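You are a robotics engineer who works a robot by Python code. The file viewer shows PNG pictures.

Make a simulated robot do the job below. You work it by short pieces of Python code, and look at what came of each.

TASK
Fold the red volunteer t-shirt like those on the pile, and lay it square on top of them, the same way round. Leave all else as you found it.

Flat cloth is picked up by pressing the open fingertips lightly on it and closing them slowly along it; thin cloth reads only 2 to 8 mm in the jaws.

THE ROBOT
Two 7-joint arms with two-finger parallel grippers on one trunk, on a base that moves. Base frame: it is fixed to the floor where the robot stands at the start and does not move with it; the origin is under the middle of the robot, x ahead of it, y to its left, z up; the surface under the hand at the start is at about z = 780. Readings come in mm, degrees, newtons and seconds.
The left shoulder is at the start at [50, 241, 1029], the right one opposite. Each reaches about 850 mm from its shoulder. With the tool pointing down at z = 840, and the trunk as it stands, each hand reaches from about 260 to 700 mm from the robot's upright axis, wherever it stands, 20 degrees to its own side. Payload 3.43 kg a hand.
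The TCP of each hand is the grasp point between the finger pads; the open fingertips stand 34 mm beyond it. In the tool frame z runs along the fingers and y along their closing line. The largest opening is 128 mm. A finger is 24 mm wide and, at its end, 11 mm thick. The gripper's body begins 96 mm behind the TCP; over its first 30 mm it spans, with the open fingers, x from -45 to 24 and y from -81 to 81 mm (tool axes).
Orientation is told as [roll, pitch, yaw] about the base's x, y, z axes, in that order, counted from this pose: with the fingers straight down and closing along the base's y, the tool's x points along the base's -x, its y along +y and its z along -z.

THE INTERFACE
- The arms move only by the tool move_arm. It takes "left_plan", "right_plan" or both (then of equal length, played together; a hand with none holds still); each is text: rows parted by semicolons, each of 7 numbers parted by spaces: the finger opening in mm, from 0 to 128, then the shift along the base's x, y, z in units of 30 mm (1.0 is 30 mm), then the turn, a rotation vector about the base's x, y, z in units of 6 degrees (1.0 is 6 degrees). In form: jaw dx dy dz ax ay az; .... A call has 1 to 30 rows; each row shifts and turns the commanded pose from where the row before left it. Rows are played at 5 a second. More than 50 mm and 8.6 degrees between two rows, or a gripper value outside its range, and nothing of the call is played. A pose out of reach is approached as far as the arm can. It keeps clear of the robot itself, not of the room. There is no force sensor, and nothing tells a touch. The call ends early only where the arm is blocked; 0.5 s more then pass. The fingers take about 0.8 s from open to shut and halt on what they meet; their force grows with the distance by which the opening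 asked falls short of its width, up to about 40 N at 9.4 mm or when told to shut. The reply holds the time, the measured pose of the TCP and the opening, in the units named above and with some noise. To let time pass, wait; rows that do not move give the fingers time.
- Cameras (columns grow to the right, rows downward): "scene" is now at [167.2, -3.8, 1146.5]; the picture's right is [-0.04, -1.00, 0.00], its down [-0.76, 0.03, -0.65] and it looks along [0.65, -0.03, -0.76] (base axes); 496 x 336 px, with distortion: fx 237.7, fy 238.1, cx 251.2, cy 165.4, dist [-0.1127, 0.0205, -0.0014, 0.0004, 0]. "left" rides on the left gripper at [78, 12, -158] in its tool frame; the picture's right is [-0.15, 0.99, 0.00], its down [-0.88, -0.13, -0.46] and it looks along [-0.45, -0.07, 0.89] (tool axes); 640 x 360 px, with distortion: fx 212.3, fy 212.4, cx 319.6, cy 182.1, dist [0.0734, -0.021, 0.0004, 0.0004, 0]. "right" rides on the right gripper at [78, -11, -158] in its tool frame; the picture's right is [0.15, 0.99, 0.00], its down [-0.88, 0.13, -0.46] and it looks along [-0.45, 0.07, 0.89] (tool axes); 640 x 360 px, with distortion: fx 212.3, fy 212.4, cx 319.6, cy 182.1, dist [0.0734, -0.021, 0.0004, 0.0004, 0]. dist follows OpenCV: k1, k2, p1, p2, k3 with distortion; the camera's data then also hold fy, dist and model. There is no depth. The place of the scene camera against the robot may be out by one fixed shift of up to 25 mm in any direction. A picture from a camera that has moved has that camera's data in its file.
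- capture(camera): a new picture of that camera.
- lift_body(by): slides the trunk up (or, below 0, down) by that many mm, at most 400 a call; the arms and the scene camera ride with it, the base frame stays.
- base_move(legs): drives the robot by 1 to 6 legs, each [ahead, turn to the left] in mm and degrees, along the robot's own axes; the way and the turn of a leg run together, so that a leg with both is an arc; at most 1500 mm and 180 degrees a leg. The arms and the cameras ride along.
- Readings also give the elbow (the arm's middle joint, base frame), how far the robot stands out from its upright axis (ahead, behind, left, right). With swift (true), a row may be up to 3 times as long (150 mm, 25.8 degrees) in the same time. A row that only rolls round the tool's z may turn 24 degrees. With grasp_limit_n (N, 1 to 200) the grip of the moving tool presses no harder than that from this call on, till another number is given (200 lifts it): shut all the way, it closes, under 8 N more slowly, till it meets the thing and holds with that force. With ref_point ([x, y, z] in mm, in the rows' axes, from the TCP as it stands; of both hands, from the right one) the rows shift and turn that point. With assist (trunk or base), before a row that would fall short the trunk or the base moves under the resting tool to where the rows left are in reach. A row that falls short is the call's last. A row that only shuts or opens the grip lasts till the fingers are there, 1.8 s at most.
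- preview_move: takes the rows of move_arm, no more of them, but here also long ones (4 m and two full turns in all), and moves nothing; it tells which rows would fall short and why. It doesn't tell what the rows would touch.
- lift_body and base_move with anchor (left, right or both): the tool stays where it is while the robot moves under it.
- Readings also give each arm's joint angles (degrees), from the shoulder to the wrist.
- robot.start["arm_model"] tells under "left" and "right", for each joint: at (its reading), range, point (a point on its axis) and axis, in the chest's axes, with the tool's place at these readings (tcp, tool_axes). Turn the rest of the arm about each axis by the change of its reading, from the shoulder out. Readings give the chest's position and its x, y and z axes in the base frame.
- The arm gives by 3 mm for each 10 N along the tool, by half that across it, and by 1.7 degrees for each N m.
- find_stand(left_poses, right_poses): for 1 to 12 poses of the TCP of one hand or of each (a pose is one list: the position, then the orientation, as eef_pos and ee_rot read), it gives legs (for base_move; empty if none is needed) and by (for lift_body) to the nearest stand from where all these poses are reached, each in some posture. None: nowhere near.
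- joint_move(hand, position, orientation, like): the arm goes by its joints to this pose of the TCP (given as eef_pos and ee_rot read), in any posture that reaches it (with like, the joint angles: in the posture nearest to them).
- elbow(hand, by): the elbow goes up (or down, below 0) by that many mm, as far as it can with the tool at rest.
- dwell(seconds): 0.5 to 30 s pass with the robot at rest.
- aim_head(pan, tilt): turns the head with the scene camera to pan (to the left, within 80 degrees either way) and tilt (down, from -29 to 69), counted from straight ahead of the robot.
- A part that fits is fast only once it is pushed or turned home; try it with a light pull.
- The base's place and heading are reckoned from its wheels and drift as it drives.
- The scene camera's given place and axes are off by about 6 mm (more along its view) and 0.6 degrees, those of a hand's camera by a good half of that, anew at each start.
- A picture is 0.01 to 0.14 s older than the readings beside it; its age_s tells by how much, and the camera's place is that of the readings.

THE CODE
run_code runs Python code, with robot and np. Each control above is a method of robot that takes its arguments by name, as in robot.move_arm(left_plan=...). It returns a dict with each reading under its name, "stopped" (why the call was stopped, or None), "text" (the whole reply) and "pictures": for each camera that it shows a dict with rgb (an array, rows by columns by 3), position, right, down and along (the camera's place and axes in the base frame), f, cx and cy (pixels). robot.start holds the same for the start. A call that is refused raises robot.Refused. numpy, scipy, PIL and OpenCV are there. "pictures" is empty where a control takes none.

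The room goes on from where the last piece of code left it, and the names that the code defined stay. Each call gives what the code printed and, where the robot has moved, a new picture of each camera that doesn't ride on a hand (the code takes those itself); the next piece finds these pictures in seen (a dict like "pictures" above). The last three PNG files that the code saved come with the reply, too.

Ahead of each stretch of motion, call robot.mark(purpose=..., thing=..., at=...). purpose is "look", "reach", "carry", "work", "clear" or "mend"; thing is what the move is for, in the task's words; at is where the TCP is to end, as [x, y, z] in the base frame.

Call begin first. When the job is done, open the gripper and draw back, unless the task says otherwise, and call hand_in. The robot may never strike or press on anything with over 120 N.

Request:
begin()

```text
The code runs in /workdir/runs/start0.
time: 0.0
left_eef_pos: [512.5, 71.9, 1005.4]
left_ee_rot: [-0.1, 0.0, 0.0]
left_opening: 127.7
left_joint angles: [104.7, 11.9, -72.1, 64.8, -85.1, 114.8, -123.7]
left_elbow: [347.6, 286.9, 1111.7]
right_eef_pos: [343.4, -276.0, 958.5]
right_ee_rot: [0.1, 0.0, 0.0]
right_opening: 128.2
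right_joint angles: [98.3, 62.6, -65.2, 120.4, -68.9, 115.2, -116.6]
right_elbow: [204.9, -505.9, 1060.5]
trunk travel left (down, up): [-200.0, 201.0]
robot x, y, heading: [2.3, -1.6, -0.0]
stands out: [560.0, 280.0, 358.0, 576.0]
chest position: [1.4, 0.4, 1029.7]
chest axes: [[1.0, 0.0, 0.0], [0.0, 1.0, 0.0], [0.0, 0.0, 1.0]]
head pan, tilt: [-2.2, 49.6]
at 0 s; pictures: scene
```

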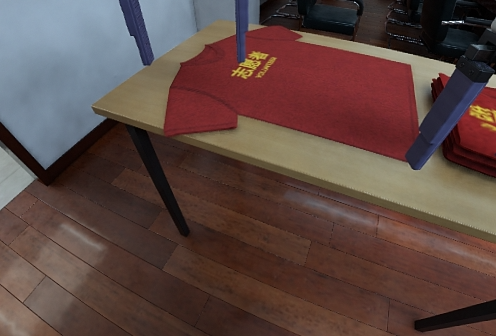

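```python
import json, os
from PIL import Image
print(os.getcwd(), os.listdir('.'))
s=robot.start
for k,v in s.items():
    if k not in('pictures',): print(k, v if k!='text' else '')
print({k:(v if k!='rgb' else v.shape) for k,v in s['pictures']['scene'].items()})
print([m for m in dir(robot) if not m.startswith('_')])
def save(p,name,scale=2):
    im=Image.fromarray(p['rgb']); im=im.resize((im.width*scale,im.height*scale),Image.LANCZOS); im.save(name)
P={}
for c in ['scene','left','right']:
    r=robot.capture(camera=c); P[c]=r['pictures'][c]; save(P[c],c+'0.png',3 if c=='scene' else 2)
    print({k:(v if k!='rgb' else v.shape) for k,v in P[c].items()})
```

```text
/workdir/runs/start0 ['now.json', '.link', '.new', '.mark', '.shown', 'printed.txt', 'pics']
stopped None
text 
time 0.0
left_eef_pos [512.5, 71.9, 1005.4]
left_ee_rot [-0.1, 0.0, 0.0]
left_opening 127.7
left_joint angles [104.7, 11.9, -72.1, 64.8, -85.1, 114.8, -123.7]
left_elbow [347.6, 286.9, 1111.7]
right_eef_pos [343.4, -276.0, 958.5]
right_ee_rot [0.1, 0.0, 0.0]
right_opening 128.2
right_joint angles [98.3, 62.6, -65.2, 120.4, -68.9, 115.2, -116.6]
right_elbow [204.9, -505.9, 1060.5]
trunk travel left (down, up) [-200.0, 201.0]
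robot x, y, heading [2.3, -1.6, -0.0]
stands out [560.0, 280.0, 358.0, 576.0]
chest position [1.4, 0.4, 1029.7]
chest axes [[1.0, 0.0, 0.0], [0.0, 1.0, 0.0], [0.0, 0.0, 1.0]]
head pan, tilt [-2.2, 49.6]
arm_model {'left': {'at': [104.73, 11.89, -72.1, 64.83, -85.1, 114.83, -123.69], 'range': [[-66.0, 170.0], [-23.0, 147.0], [-147.0, 147.0], [2.0, 144.0], [-164.0, 164.0], [-115.0, 115.0], [-172.0, 172.0]], 'point': [[50.0, 176.8, 0.0], [50.0, 241.2, 0.0], [138.0, 260.3, 23.1], [345.6, 286.4, 84.1], [410.1, 225.6, 125.9], [512.8, 71.5, 211.6], [512.8, 71.5, 156.6]], 'axis': [[0.0, -1.0, 0.0], [-0.2543, 0.0, 0.9671], [-0.9464, -0.206, -0.2488], [0.3032, -0.3008, -0.9042], [-0.5034, 0.7551, -0.42], [0.832, 0.5547, -0.0001], [0.0, 0.0001, 1.0]], 'slides': [False, False, False, False, False, False, False], 'tcp': [512.8, 71.5, -24.4], 'tool_axes': [[-1.0, 0.0, 0.0], [0.0, 1.0, -0.0001], [0.0, -0.0001, -1.0]]}, 'right': {'at': [98.26, 62.63, -65.15, 120.4, -68.91, 115.16, -116.63], 'range': [[-66.0, 170.0], [-23.0, 147.0], [-147.0, 147.0], [2.0, 144.0], [-164.0, 164.0], [-115.0, 115.0], [-172.0, 172.0]], 'point': [[50.0, -176.7, 0.0], [50.0, -241.1, 0.0], [92.3, -323.7, 6.1], [205.8, -508.1, 31.1], [260.0, -441.5, 78.4], [342.8, -276.5, 165.1], [342.8, -276.5, 110.1]], 'axis': [[0.0, -1.0, 0.0], [0.1436, 0.0, -0.9896], [0.455, -0.8881, 0.066], [-0.4996, -0.1932, 0.8444], [0.4056, 0.8092, 0.4251], [-0.8939, 0.4482, -0.0002], [0.0001, -0.0002, -1.0]], 'slides': [False, False, False, False, False, False, False], 'tcp': [342.8, -276.5, -70.9], 'tool_axes': [[-1.0, 0.0, -0.0001], [0.0, 1.0, -0.0002], [0.0001, -0.0002, -1.0]]}}
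{'position': array([ 167.2,   -3.8, 1146.5]), 'right': array([-0.0391, -0.9992,  0.    ]), 'down': array([-0.7615,  0.0298, -0.6475]), 'along': array([ 0.647 , -0.0253, -0.762 ]), 'f': 237.7, 'cx': 251.2, 'cy': 165.4, 'fy': 238.1, 'dist': array([-0.1127,  0.0205, -0.0014,  0.0004,  0.    ]), 'model': 'radial', 'age_s': 0.018, 'rgb': (336, 496, 3)}
['Refused', 'start']
{'position': array([ 167.2,   -3.8, 1146.5]), 'right': array([-0.0391, -0.9992,  0.    ]), 'down': array([-0.7615,  0.0298, -0.6475]), 'along': array([ 0.647 , -0.0253, -0.762 ]), 'f': 237.7, 'cx': 251.2, 'cy': 165.4, 'fy': 238.1, 'dist': array([-0.1127,  0.0205, -0.0014,  0.0004,  0.    ]), 'model': 'radial', 'age_s': 0.018, 'rgb': (336, 496, 3)}
{'position': array([ 435.6,   84.2, 1162.7]), 'right': array([1.453e-01, 9.894e-01, 3.000e-04]), 'down': array([ 0.8809, -0.1296,  0.4552]), 'along': array([ 0.4504, -0.0659, -0.8904]), 'f': 212.3, 'cx': 319.6, 'cy': 182.1, 'fy': 212.4, 'dist': array([ 0.0734, -0.021 ,  0.0004,  0.0004,  0.    ]), 'model': 'radial', 'age_s': 0.026, 'rgb': (360, 640, 3)}
{'position': array([ 265.3, -287.8, 1116.3]), 'right': array([-0.1461,  0.9892, -0.0012]), 'down': array([0.8806, 0.1306, 0.4556]), 'along': array([ 0.4509,  0.0655, -0.8902]), 'f': 212.3, 'cx': 319.6, 'cy': 182.1, 'fy': 212.4, 'dist': array([ 0.0734, -0.021 ,  0.0004,  0.0004,  0.    ]), 'model': 'radial', 'age_s': 0.024, 'rgb': (360, 640, 3)}
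at 0 s; pictures: scene0.png, left0.png, right0.png
```

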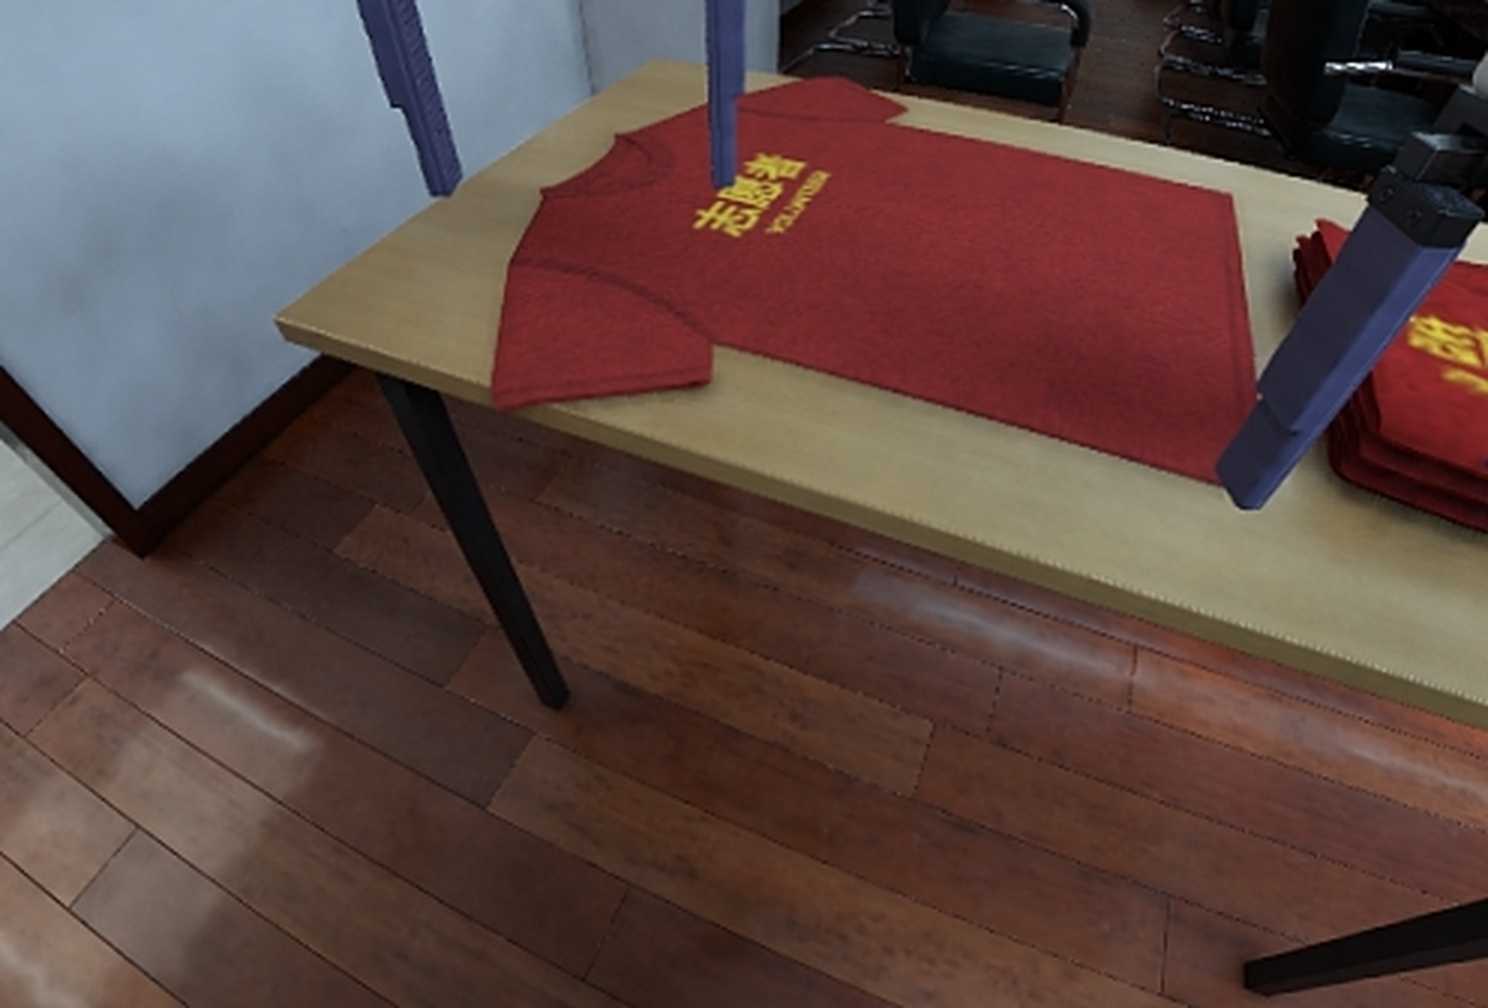

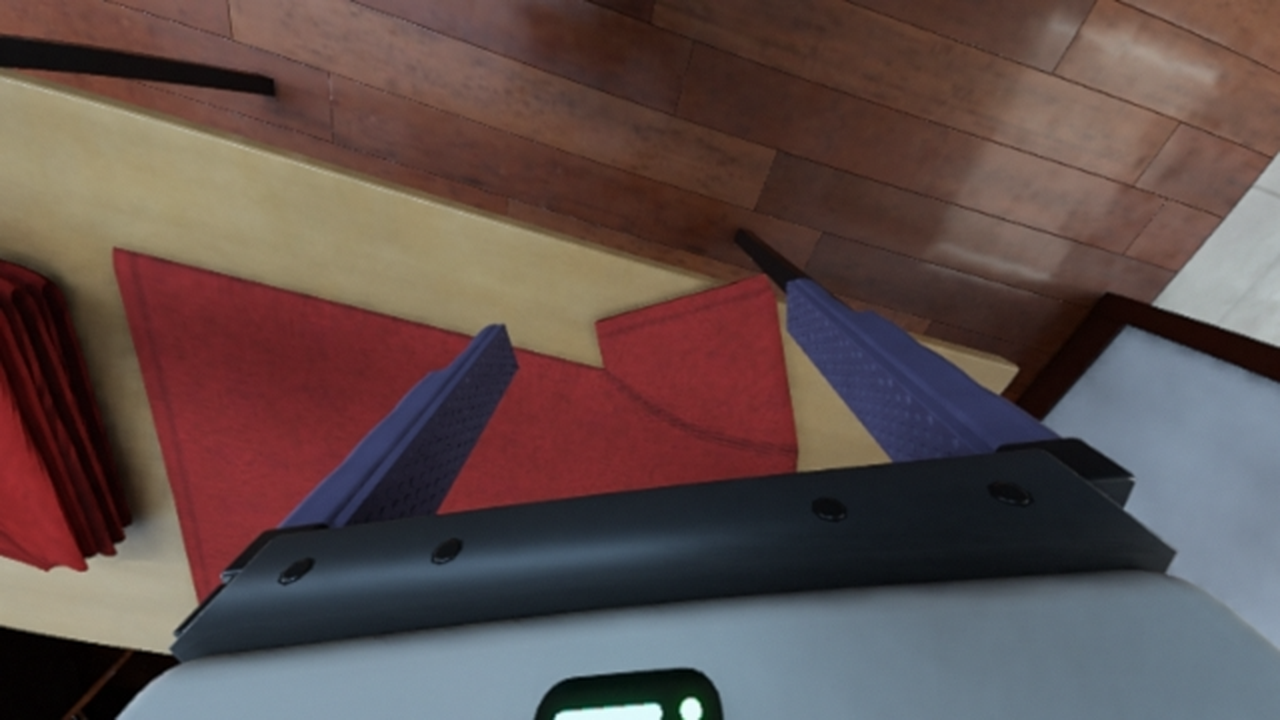

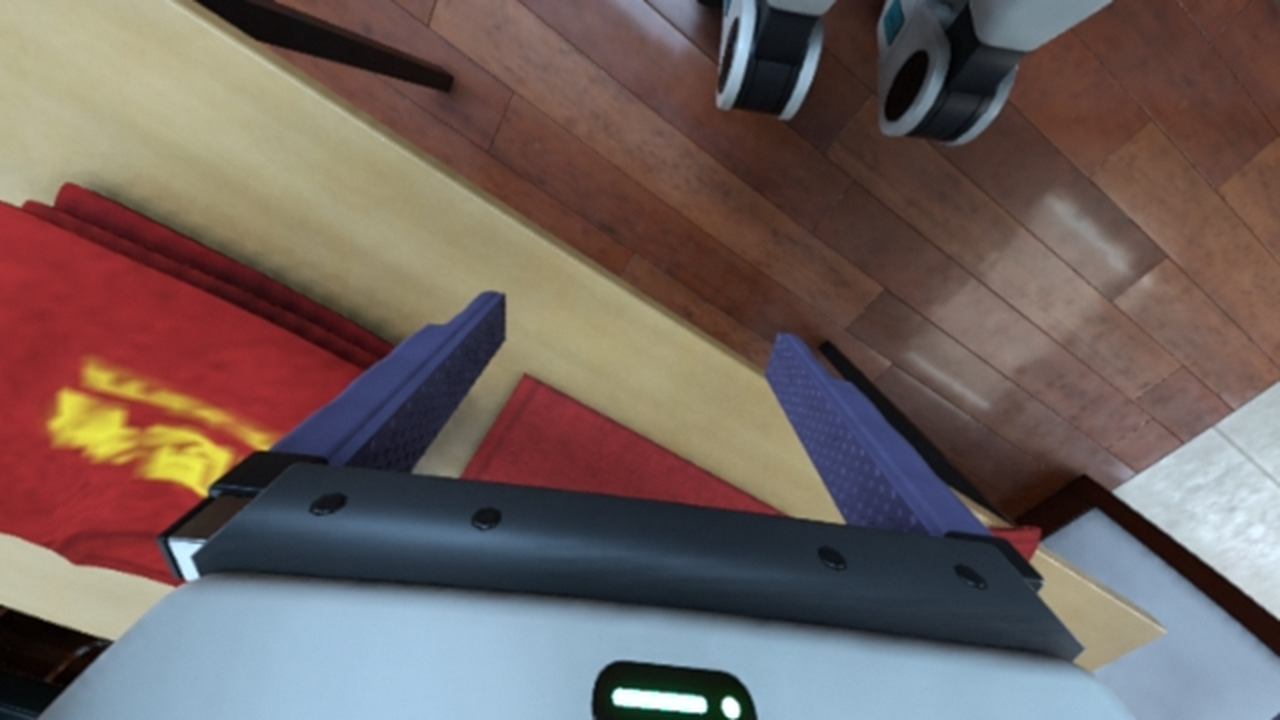

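```python
import cv2
def K(p): return np.array([[p['f'],0,p['cx']],[0,p.get('fy',p['f']),p['cy']],[0,0,1]])
def Rm(p): return np.array([p['right'],p['down'],p['along']])
def proj(p,X):
    X=np.atleast_2d(np.array(X,float)); c=(X-p['position'])@Rm(p).T
    x=c[:,0]/c[:,2]; y=c[:,1]/c[:,2]; k1,k2,p1,p2,k3=p['dist']; r2=x*x+y*y
    d=1+k1*r2+k2*r2*r2+k3*r2**3
    xd=x*d+2*p1*x*y+p2*(r2+2*x*x); yd=y*d+p1*(r2+2*y*y)+2*p2*x*y
    uv=np.stack([p['f']*xd+p['cx'],p.get('fy',p['f'])*yd+p['cy']],1)
    uv[(c[:,2]<=1)|(r2>3.3)]=-1e4
    return uv
def ray(p,uv):
    uv=np.array(uv,float).reshape(-1,1,2)
    n=cv2.undistortPointsIter(uv,K(p),np.array(p['dist'],float),None,None,(3,100,1e-9)).reshape(-1,2)
    d=np.c_[n,np.ones(len(n))]@Rm(p); return d/np.linalg.norm(d,axis=1)[:,None]
def onz(p,uv,z):
    d=ray(p,uv); t=(z-p['position'][2])/d[:,2]; return p['position']+d*t[:,None]
def tri(obs):
    A=np.zeros((3,3));b=np.zeros(3);L=[]
    for p,uv in obs:
        d=ray(p,uv)[0];M=np.eye(3)-np.outer(d,d);A+=M;b+=M@p['position'];L.append((M,p['position']))
    X=np.linalg.solve(A,b); return X,[float(np.linalg.norm(M@(X-o))) for M,o in L]
def top(p,z,x0=150,x1=1250,y0=-950,y1=650,s=1.0,grid=100,name=None):
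    xs=np.arange(x1,x0,-1/s); ys=np.arange(y1,y0,-1/s)
    Xg,Yg=np.meshgrid(xs,ys,indexing='ij')
    uv=proj(p,np.c_[Xg.ravel(),Yg.ravel(),np.full(Xg.size,z)]).astype(np.float32)
    im=cv2.remap(p['rgb'],uv[:,0].reshape(Xg.shape),uv[:,1].reshape(Xg.shape),cv2.INTER_CUBIC)
    if grid:
        for x in range(int(np.ceil(x0/grid)*grid),int(x1),grid):
            r=int((x1-x)*s); ov=im.copy(); cv2.line(ov,(0,r),(im.shape[1],r),(255,255,255),1); im=cv2.addWeighted(ov,.3,im,.7,0); cv2.putText(im,str(x),(2,r-2),0,.45,(0,255,255),1)
        for y in range(int(np.ceil(y0/grid)*grid),int(y1),grid):
            c=int((y1-y)*s); ov=im.copy(); cv2.line(ov,(c,0),(c,im.shape[0]),(255,255,255),1); im=cv2.addWeighted(ov,.3,im,.7,0); cv2.putText(im,str(y),(c+2,12),0,.45,(0,255,255),1)
    if name: Image.fromarray(im).save(name)
    return im
P0=dict(P)
robot.mark(purpose='look',thing='pile of folded t-shirts',at=[343,-276,958])
r=robot.aim_head(pan=-42,tilt=42)
print(r['text'])
p=robot.capture(camera='scene')['pictures']['scene']; P1=p
save(p,'a.png',3)
top(P0['scene'],780,name='t0.png',s=.9);top(P1,780,name='t1.png',s=.9)
```

```text
time: 1.5
left_eef_pos: [512.5, 71.9, 1005.4]
left_ee_rot: [-0.1, 0.0, 0.0]
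left_opening: 127.7
left_joint angles: [104.7, 11.9, -72.1, 64.8, -85.1, 114.8, -123.7]
left_elbow: [347.6, 286.9, 1111.7]
right_eef_pos: [343.4, -276.0, 958.5]
right_ee_rot: [0.1, 0.0, 0.0]
right_opening: 128.2
right_joint angles: [98.3, 62.6, -65.2, 120.4, -68.9, 115.2, -116.6]
right_elbow: [204.9, -505.9, 1060.5]
trunk travel left (down, up): [-200.0, 201.0]
robot x, y, heading: [2.3, -1.6, -0.0]
stands out: [560.0, 280.0, 358.0, 576.0]
chest position: [1.4, 0.4, 1029.6]
chest axes: [[1.0, 0.0, 0.0], [0.0, 1.0, 0.0], [0.0, 0.0, 1.0]]
head pan, tilt: [-42.1, 42.0]
at 1 s; pictures: scene, a.png, t0.png, t1.png
```

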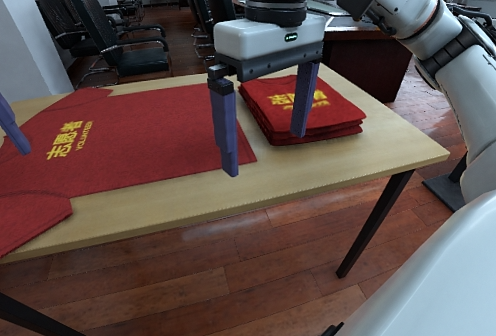

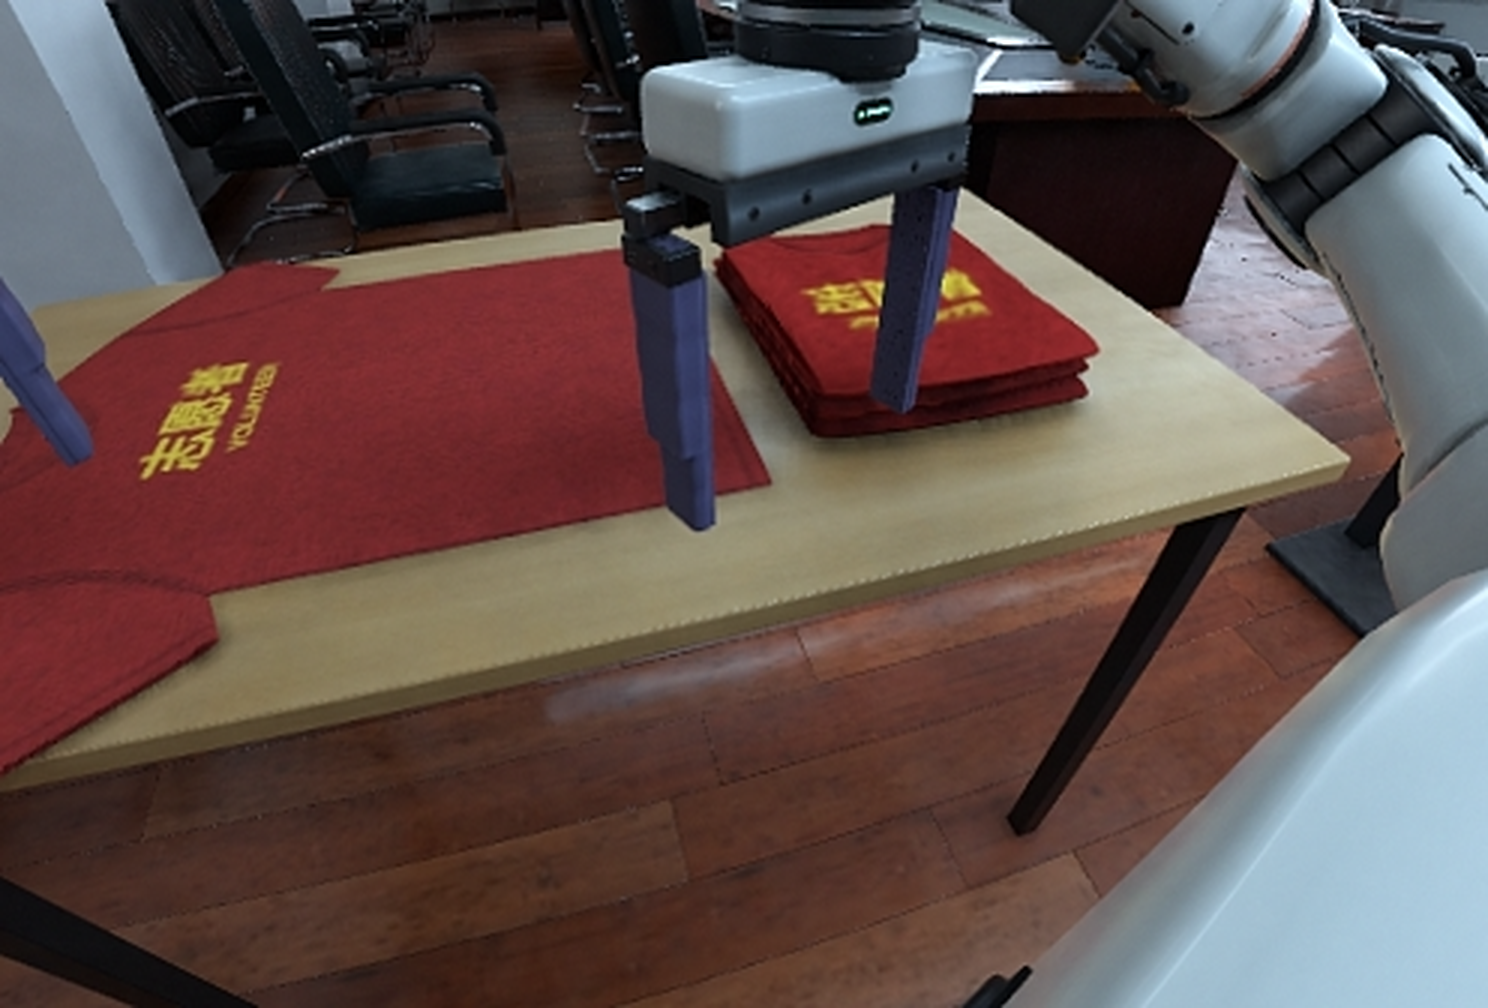

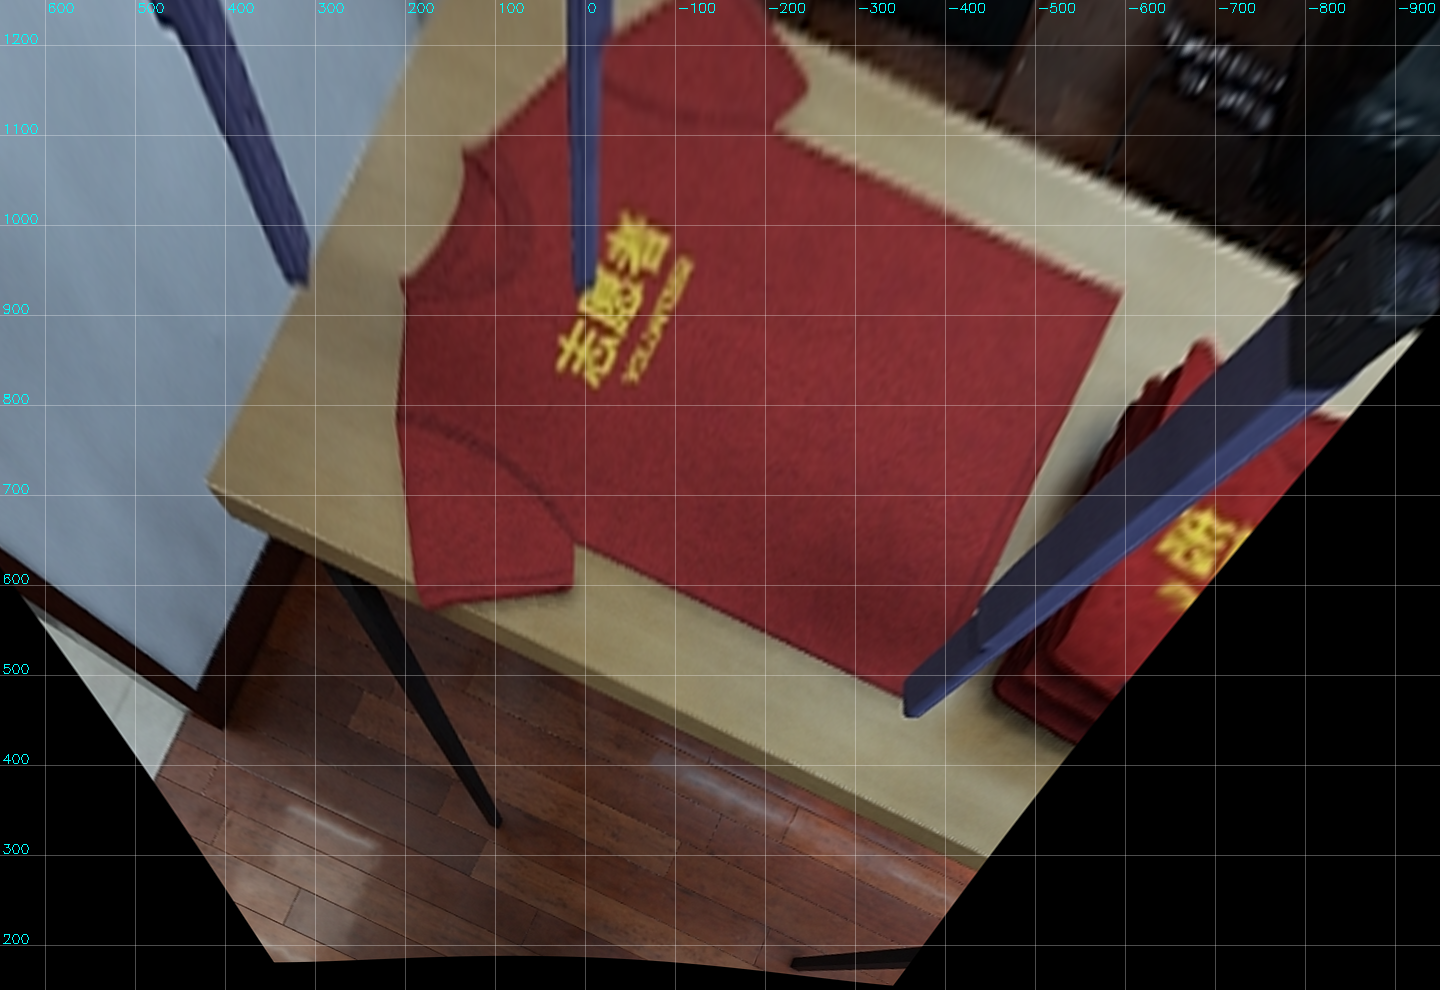

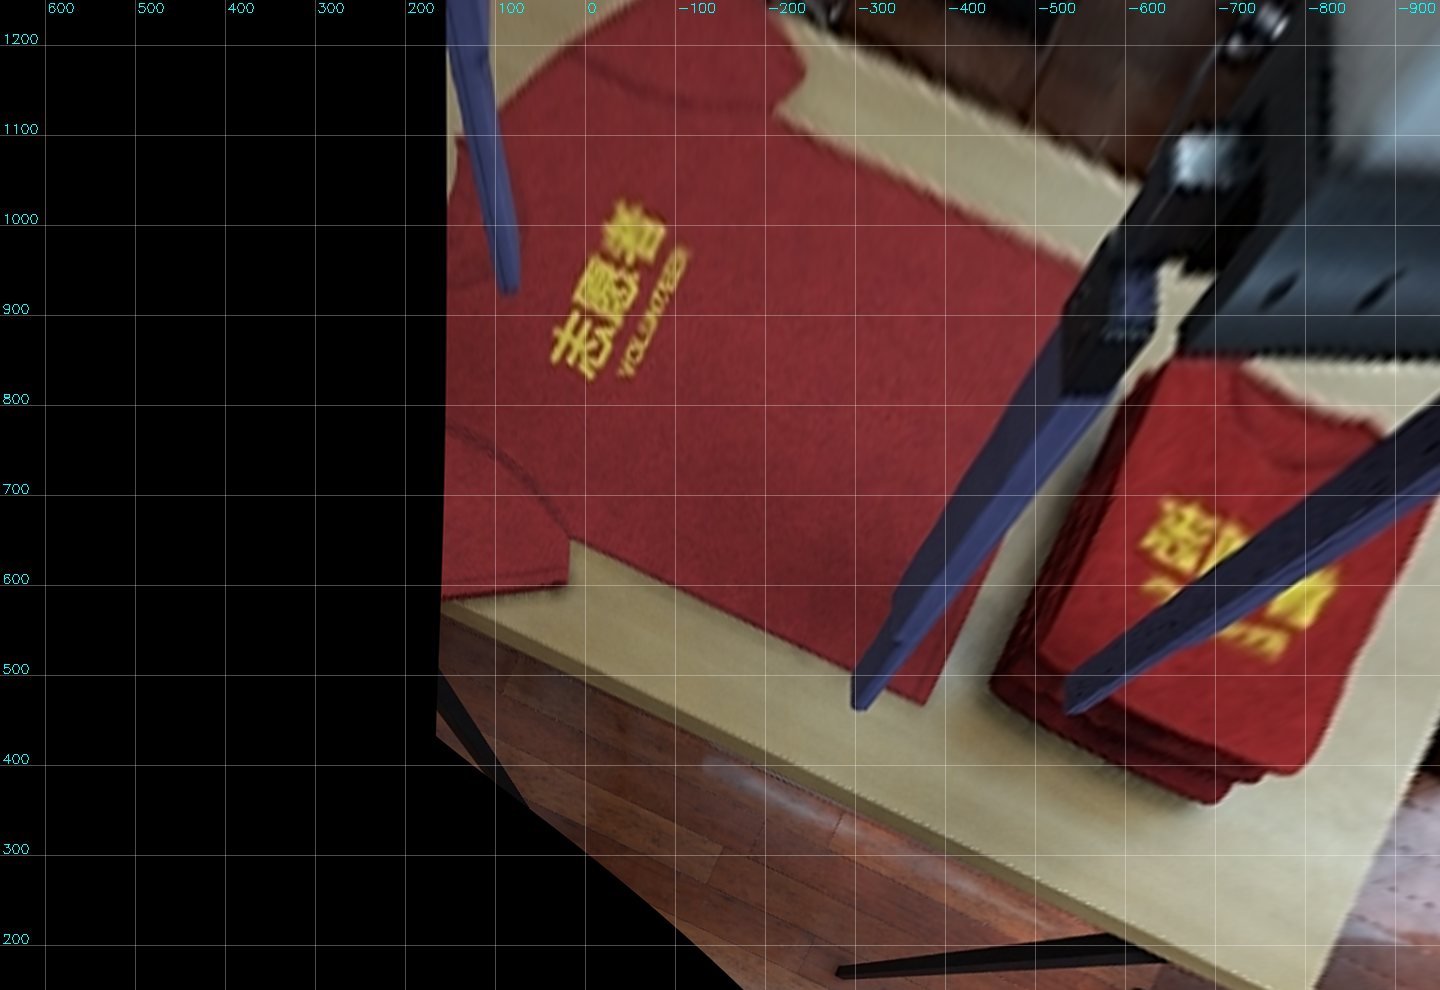

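```python
def crop(p,box,scale,name=None,ticks=10):
    x0,y0,x1,y1=box
    im=cv2.resize(p['rgb'][y0:y1,x0:x1],None,fx=scale,fy=scale,interpolation=cv2.INTER_CUBIC)
    im=np.clip((im/255.)**0.75*255,0,255).astype(np.uint8)
    for x in range((x0//ticks+1)*ticks,x1,ticks):
        c=int((x-x0+.5)*scale); cv2.line(im,(c,0),(c,6),(0,255,255),1)
        if x%(2*ticks)==0: cv2.putText(im,str(x),(c-12,18),0,.4,(0,255,255),1)
    for y in range((y0//ticks+1)*ticks,y1,ticks):
        c=int((y-y0+.5)*scale); cv2.line(im,(0,c),(6,c),(0,255,255),1)
        if y%(2*ticks)==0: cv2.putText(im,str(y),(8,c+4),0,.4,(0,255,255),1)
    if name: Image.fromarray(im).save(name)
    return im
crop(P1,(225,60,385,165),9,'a.png')
crop(P0['right'],(0,70,300,330),4,'b.png')
crop(P0['left'],(0,100,120,320),5,'c.png')
def f3(x,y): return ((x+.5)/3-.5,(y+.5)/3-.5)
def f2(x,y): return ((x+.5)/2-.5,(y+.5)/2-.5)
print('hem near',tri([(P0['left'],f2(114,247)),(P0['right'],f2(526,373))]),tri([(P0['left'],f2(114,247)),(P0['right'],f2(526,373)),(P1,f3(772,485))]))
print('armpit',tri([(P0['left'],f2(603,368)),(P0['scene'],f3(712,343))]))
print('tab corner',tri([(P0['left'],f2(1019,368)),(P0['scene'],f3(275,318))]), tri([(P0['left'],f2(1019,368)),(P0['right'],f2(1167,631))]))
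for n,p,uv in [('hemL',P0['left'],f2(114,247)),('hemR',P0['right'],f2(526,373)),('hemS',P1,f3(772,485)),('pitL',P0['left'],f2(603,368)),('pitS',P0['scene'],f3(712,343)),('pitS1',P1,f3(209,596)),('tcL',P0['left'],f2(1019,368)),('tcS',P0['scene'],f3(275,318)),('tcR',P0['right'],f2(1167,631))]:
    print(n,onz(p,uv,780).round())
```

```text
hem near (array([ 455.07803107, -360.90865058,  784.84538874]), [0.8925113443545024, 0.8925113443546958]) (array([ 454.5371609 , -362.0570093 ,  788.11480473]), [3.8306809619223428, 1.3850302311689136, 5.046723104861585])
armpit (array([620.25118479,  16.65728227, 798.38177443]), [5.0735326776038585, 5.073532677603838])
tab corner (array([663.75736984, 385.71969933, 813.94720628]), [4.130128578663583, 4.130128578663365]) (array([697.20049309, 424.8168432 , 773.21583408]), [6.50127382318893, 6.501273823188651])
hemL [[ 455. -366.  780.]]
hemR [[ 459. -362.  780.]]
hemS [[ 464. -375.  780.]]
pitL [[627.  18. 780.]]
pitS [[647.  13. 780.]]
pitS1 [[650.  16. 780.]]
tcL [[686. 421. 780.]]
tcS [[712. 419. 780.]]
tcR [[696. 410. 780.]]
at 1 s; pictures: a.png, b.png, c.png
```

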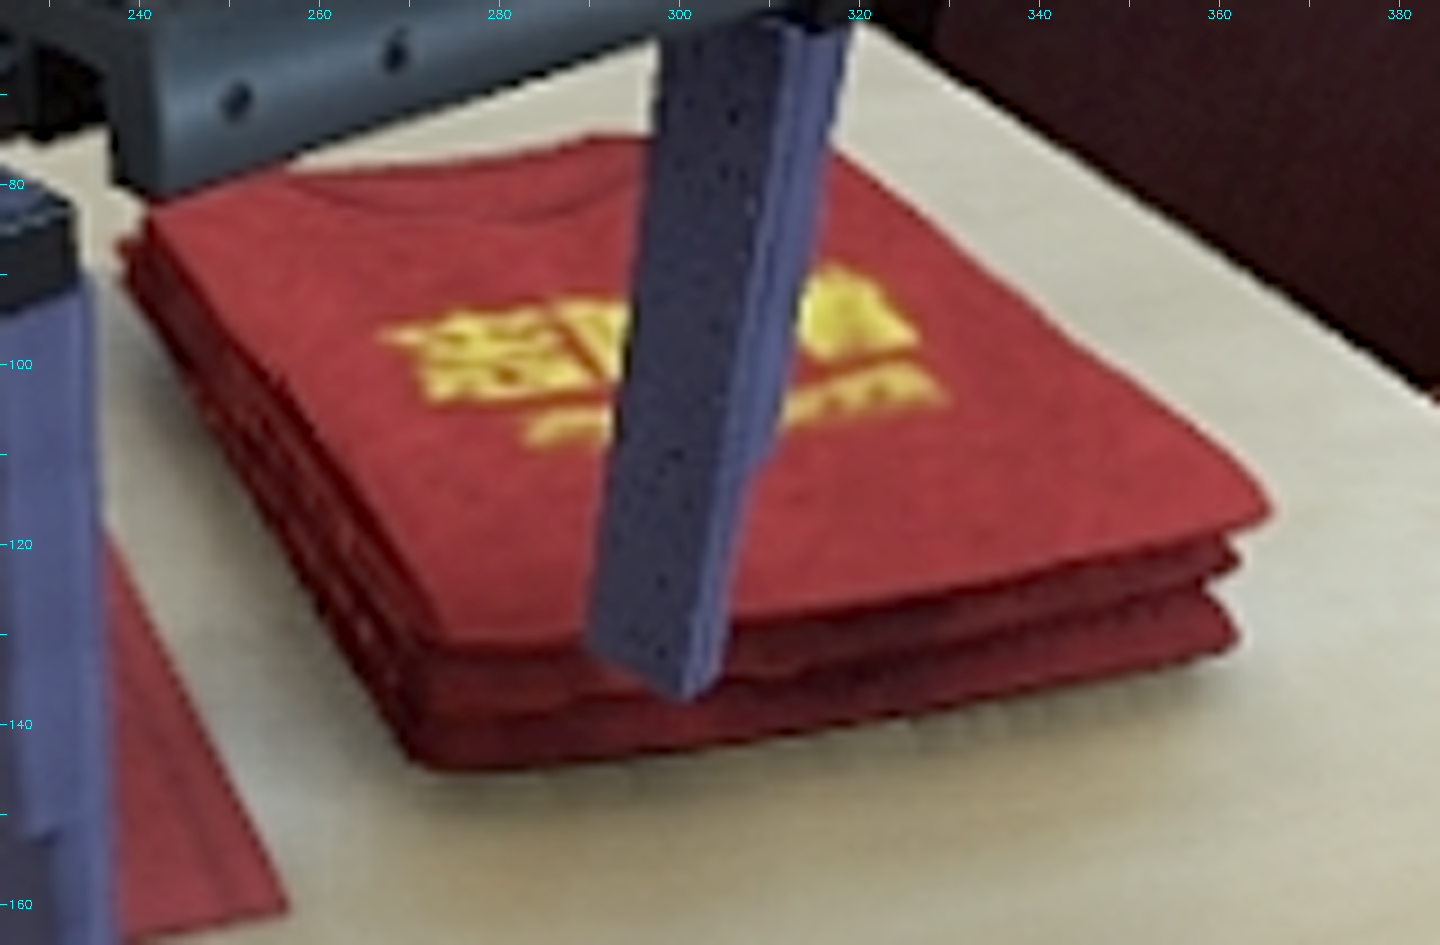

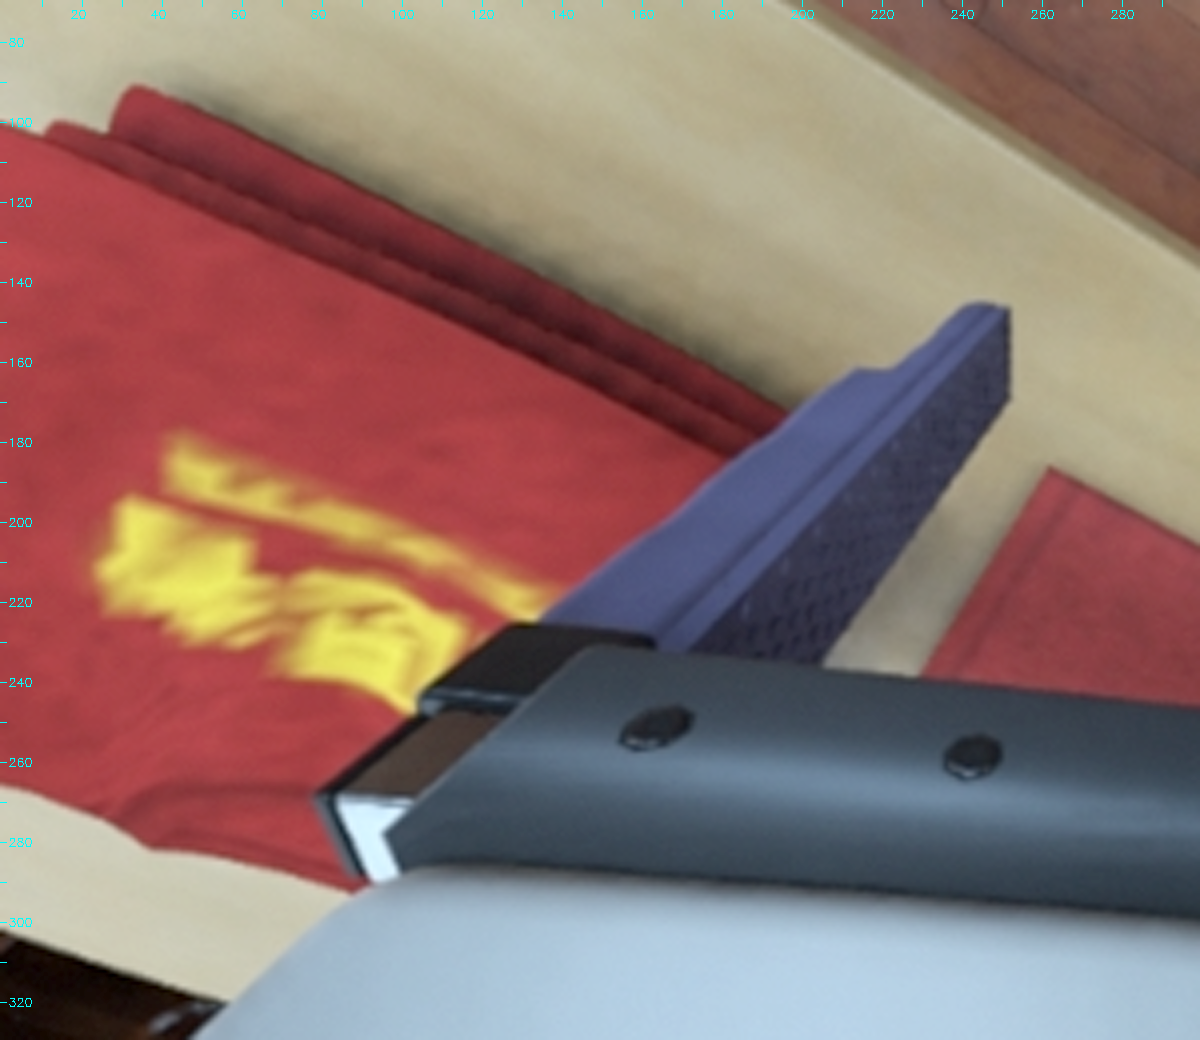

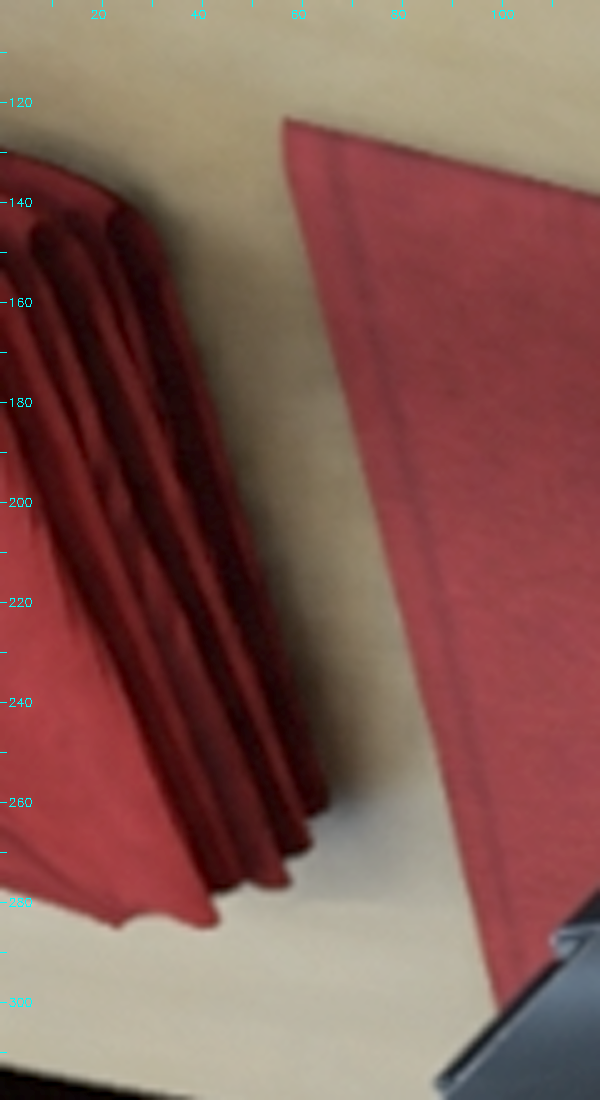

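```python
from scipy.spatial.transform import Rotation as Rot
R0=np.diag([-1.,1,-1])
def toolR(rpy): return Rot.from_euler('xyz',rpy,degrees=True).as_matrix()@R0
def tipcorners(pos,rpy,op):
    R=toolR(rpy); out=[]
    for sy in(-1,1):
        out.append(np.array([np.array(pos)+R@np.array([sx*12,sy*(op/2+t),34]) for sx,t in[(-1,0),(1,0),(1,11),(-1,11)]]))
    return out
def overlay_tips(p,st,box,scale):
    im=crop(p,box,scale)
    for h in('left','right'):
        for q in tipcorners(st[h+'_eef_pos'],st[h+'_ee_rot'],st[h+'_opening']):
            uv=(proj(p,q)-np.array(box[:2])+.5)*scale
            if np.abs(uv).max()<5000: cv2.polylines(im,[uv.astype(np.int32)],True,(0,255,0),1)
    return im
st=robot.start
ims=[overlay_tips(P0['scene'],st,(125,35,175,85),9),overlay_tips(P0['scene'],st,(215,35,265,85),9),overlay_tips(P0['scene'],st,(390,135,440,185),9)]
ims2=[overlay_tips(P1,st,(0,125,50,175),9),overlay_tips(P1,st,(205,145,255,195),9),overlay_tips(P1,st,(275,105,325,155),9)]
Image.fromarray(np.vstack([np.hstack(ims),np.hstack(ims2)])).save('a.png')
Image.fromarray(np.vstack([overlay_tips(P0['left'],st,(220,120,440,200),6),overlay_tips(P0['right'],st,(220,120,440,200),6)])).save('b.png')
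```

```text
at 1 s; pictures: a.png, b.png
```

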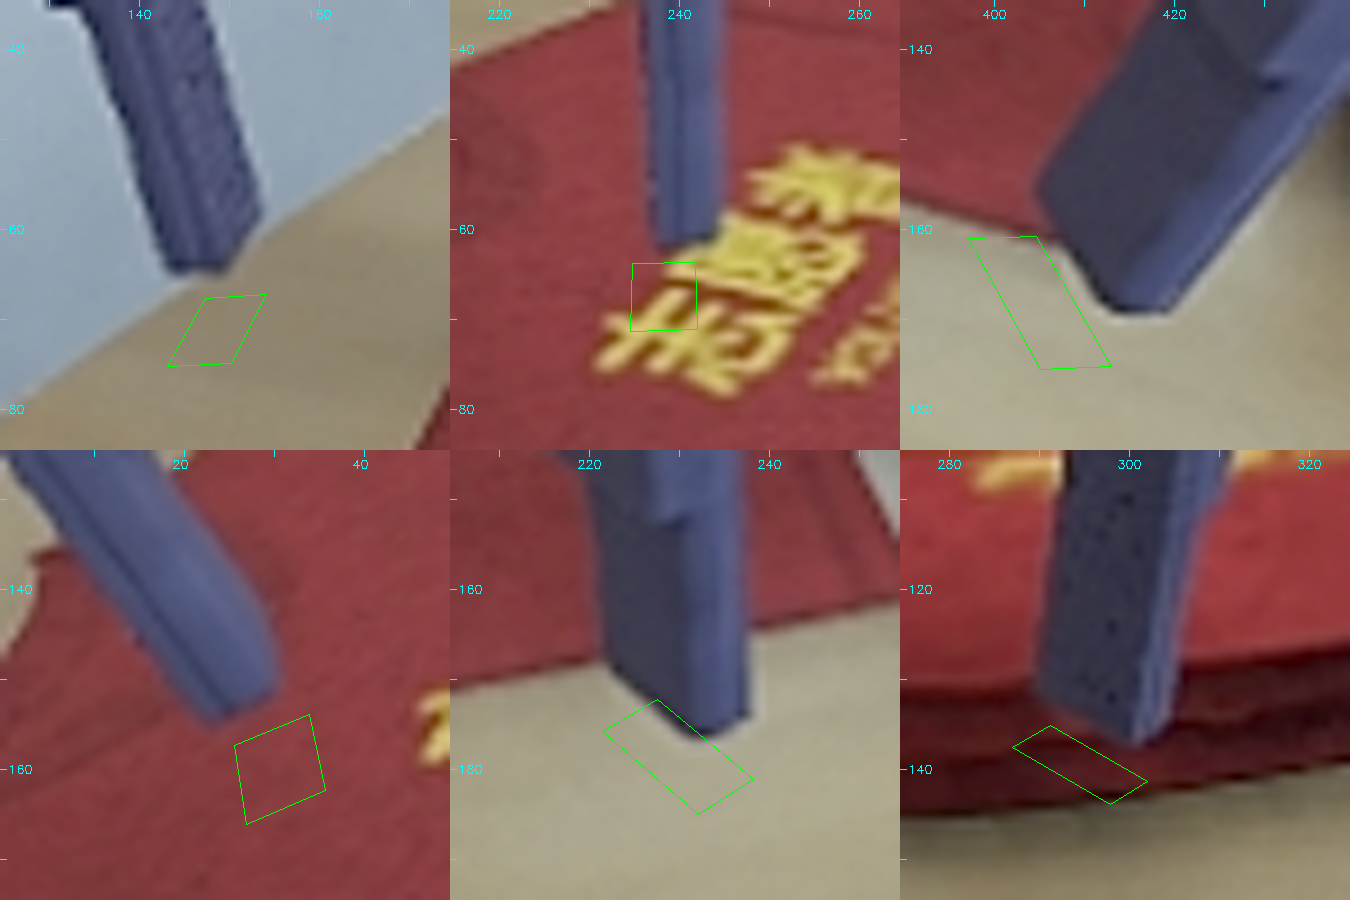

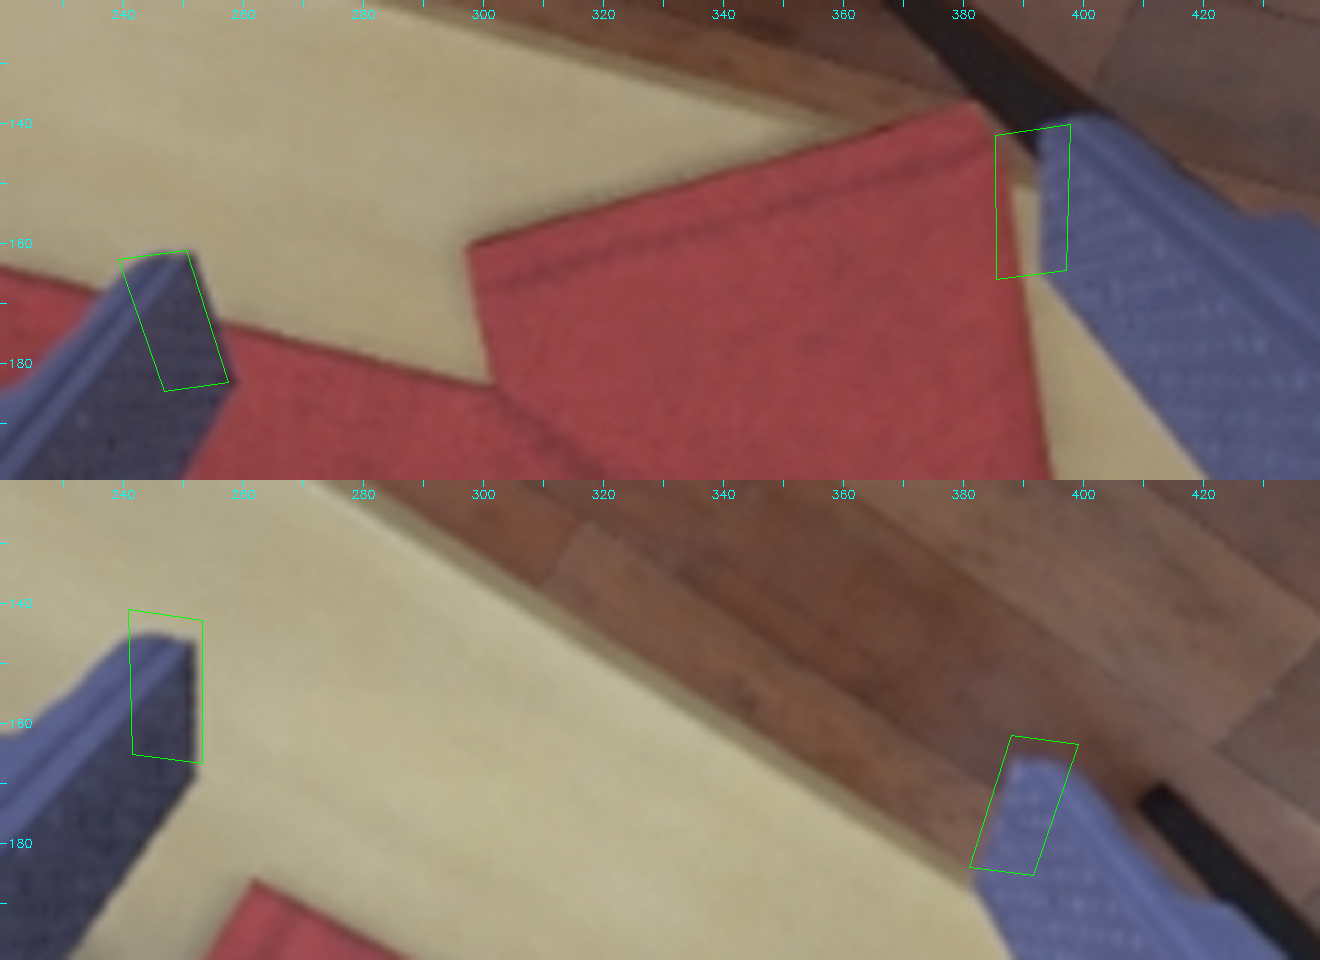

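```python
from scipy.optimize import least_squares
def corr(p,par,heading=0):
    q=dict(p); R=Rm(p); dR=Rot.from_rotvec(np.radians(par[3:6])).as_matrix(); R2=dR@R
    q['right'],q['down'],q['along']=R2
    q['position']=p['position']+Rot.from_euler('z',heading,degrees=True).apply(par[:3]); return q
def corrh(p,par):
    q=dict(p); R=Rm(p); dR=Rot.from_rotvec(np.radians(par[3:6])).as_matrix(); R2=dR@R
    q['right'],q['down'],q['along']=R2
    q['position']=p['position']+np.array(par[:3])@R; return q
TL=tipcorners(st['left_eef_pos'],st['left_ee_rot'],st['left_opening']); TR=tipcorners(st['right_eef_pos'],st['right_ee_rot'],st['right_opening'])
mid=lambda q:(q[1]+q[2])/2
tipobs=[(P0['scene'],mid(TL[1]),(146.3,64.7)),(P0['scene'],mid(TL[0]),(240.7,61.8)),(P0['scene'],mid(TR[1]),(416.5,169.2)),(P1,mid(TL[0]),(26.5,153.4)),(P1,mid(TR[1]),(235,175.5)),(P1,mid(TR[0]),(303,136.2))]
hobs={'left':[(TL[0][1],(251.8,161.3)),(TL[0][0],(259,184)),(TL[1][1],(392.5,140.5)),(TL[1][0],(393,165.5))],
      'right':[(TR[0][1],(252,146.5)),(TR[0][0],(252,169.5)),(TR[1][1],(388,166.3)),(TR[1][0],(381.5,186))]}
shared=[{'L':(56.5,123.2),'R':(262,186),'S1':(256.7,161)},
        {'L':(301.3,183.7),'S0':f3(712,343),'S1':f3(209,596)},
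        {'L':(297.3,160.2),'S0':f3(712,382),'S1':f3(218,640)},
        {'L':f2(1019,368),'S0':f3(275,318),'R':f2(1167,631)}]
def res(x):
    cs,cl,cr=x[:6],x[6:12],x[12:18]; z=x[18]; r=[]
    for p,X,uv in tipobs: r+=list((proj(corr(p,cs),X)[0]-uv)/.8)
    C={'L':corrh(P0['left'],cl),'R':corrh(P0['right'],cr),'S0':corr(P0['scene'],cs),'S1':corr(P1,cs)}
    for h,k in(('left','L'),('right','R')):
        for X,uv in hobs[h]: r+=list((proj(C[k],X)[0]-uv)/2)
    for i,o in enumerate(shared):
        X=[x[19+2*i],x[20+2*i],z+(3 if i<3 else 0)]
        for k,uv in o.items(): r+=list((proj(C[k],X)[0]-uv)/.7)
    r+=list(cs[:3]/15)+list(cs[3:]/.6)+list(cl[:3]/3)+list(cl[3:]/.35)+list(cr[:3]/3)+list(cr[3:]/.35)+[(z-780)/6]
    return np.array(r)
x0=np.r_[np.zeros(18),780,455,-362,627,18,580,20,690,420]
so=least_squares(res,x0); print(so.x.round(1)); print(res(so.x).round(1))
CS,CL,CR=so.x[:6],so.x[6:12],so.x[12:18]; ZT=so.x[18]
S0=corr(P0['scene'],CS);S1=corr(P1,CS)
A=onz(S0,f3(275,318),ZT)[0];B=onz(S1,f3(1351,460),ZT)[0];C_=onz(S0,f3(657,59),ZT)[0];D=onz(S1,(319,62),ZT)[0]
print(A,B,C_,D,np.linalg.norm(A-B),np.linalg.norm(A-C_),np.linalg.norm(B-D),np.degrees(np.arctan2(*(A-B)[1::-1]))-90)
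```

```text
[-1.500e+00 -9.000e-01 -1.590e+01 -3.000e-01  5.000e-01  6.000e-01
 -2.600e+00 -3.000e-01  5.700e+00  0.000e+00  3.000e-01 -2.000e-01
 -1.000e-01 -2.500e+00  6.000e-01 -0.000e+00 -3.000e-01  3.000e-01
  7.811e+02  4.536e+02 -3.607e+02  6.240e+02  1.560e+01  5.753e+02
  1.730e+01  6.856e+02  4.087e+02]
[ 0.2  0.6 -0.6 -0.   0.2 -0.2 -0.1 -0.1  0.2 -0.1 -0.8 -0.   0.3 -0.1
  0.4 -0.2 -0.5  0.1 -0.8  0.   0.2 -0.6  0.1 -0.2 -0.3 -0.6 -0.6  0.5
  0.  -0.1  0.3  0.4  0.5 -0.2  0.3 -0.4  0.7 -0.  -0.5 -0.3  0.2  0.5
 -0.7  0.5  0.8  0.  -0.3  0.2 -0.4 -0.3  0.2 -0.2 -0.1 -0.1 -1.1 -0.5
  0.8  1.  -0.9 -0.1  1.9  0.1  0.8 -0.5 -0.  -0.8  0.2 -0.1 -0.7  0.8
  0.2]
[684.56985268 407.41489475 781.10589957] [ 140.89447297 -773.42507015  781.10589957] [1331.49534876  111.28848779  781.10589957] [  795.08716925 -1072.24934311   781.10589957] 1299.986900399229 711.4797582319038 719.2106992935446 -24.72201007099696
at 1 s; pictures: none, as the robot has not moved
```

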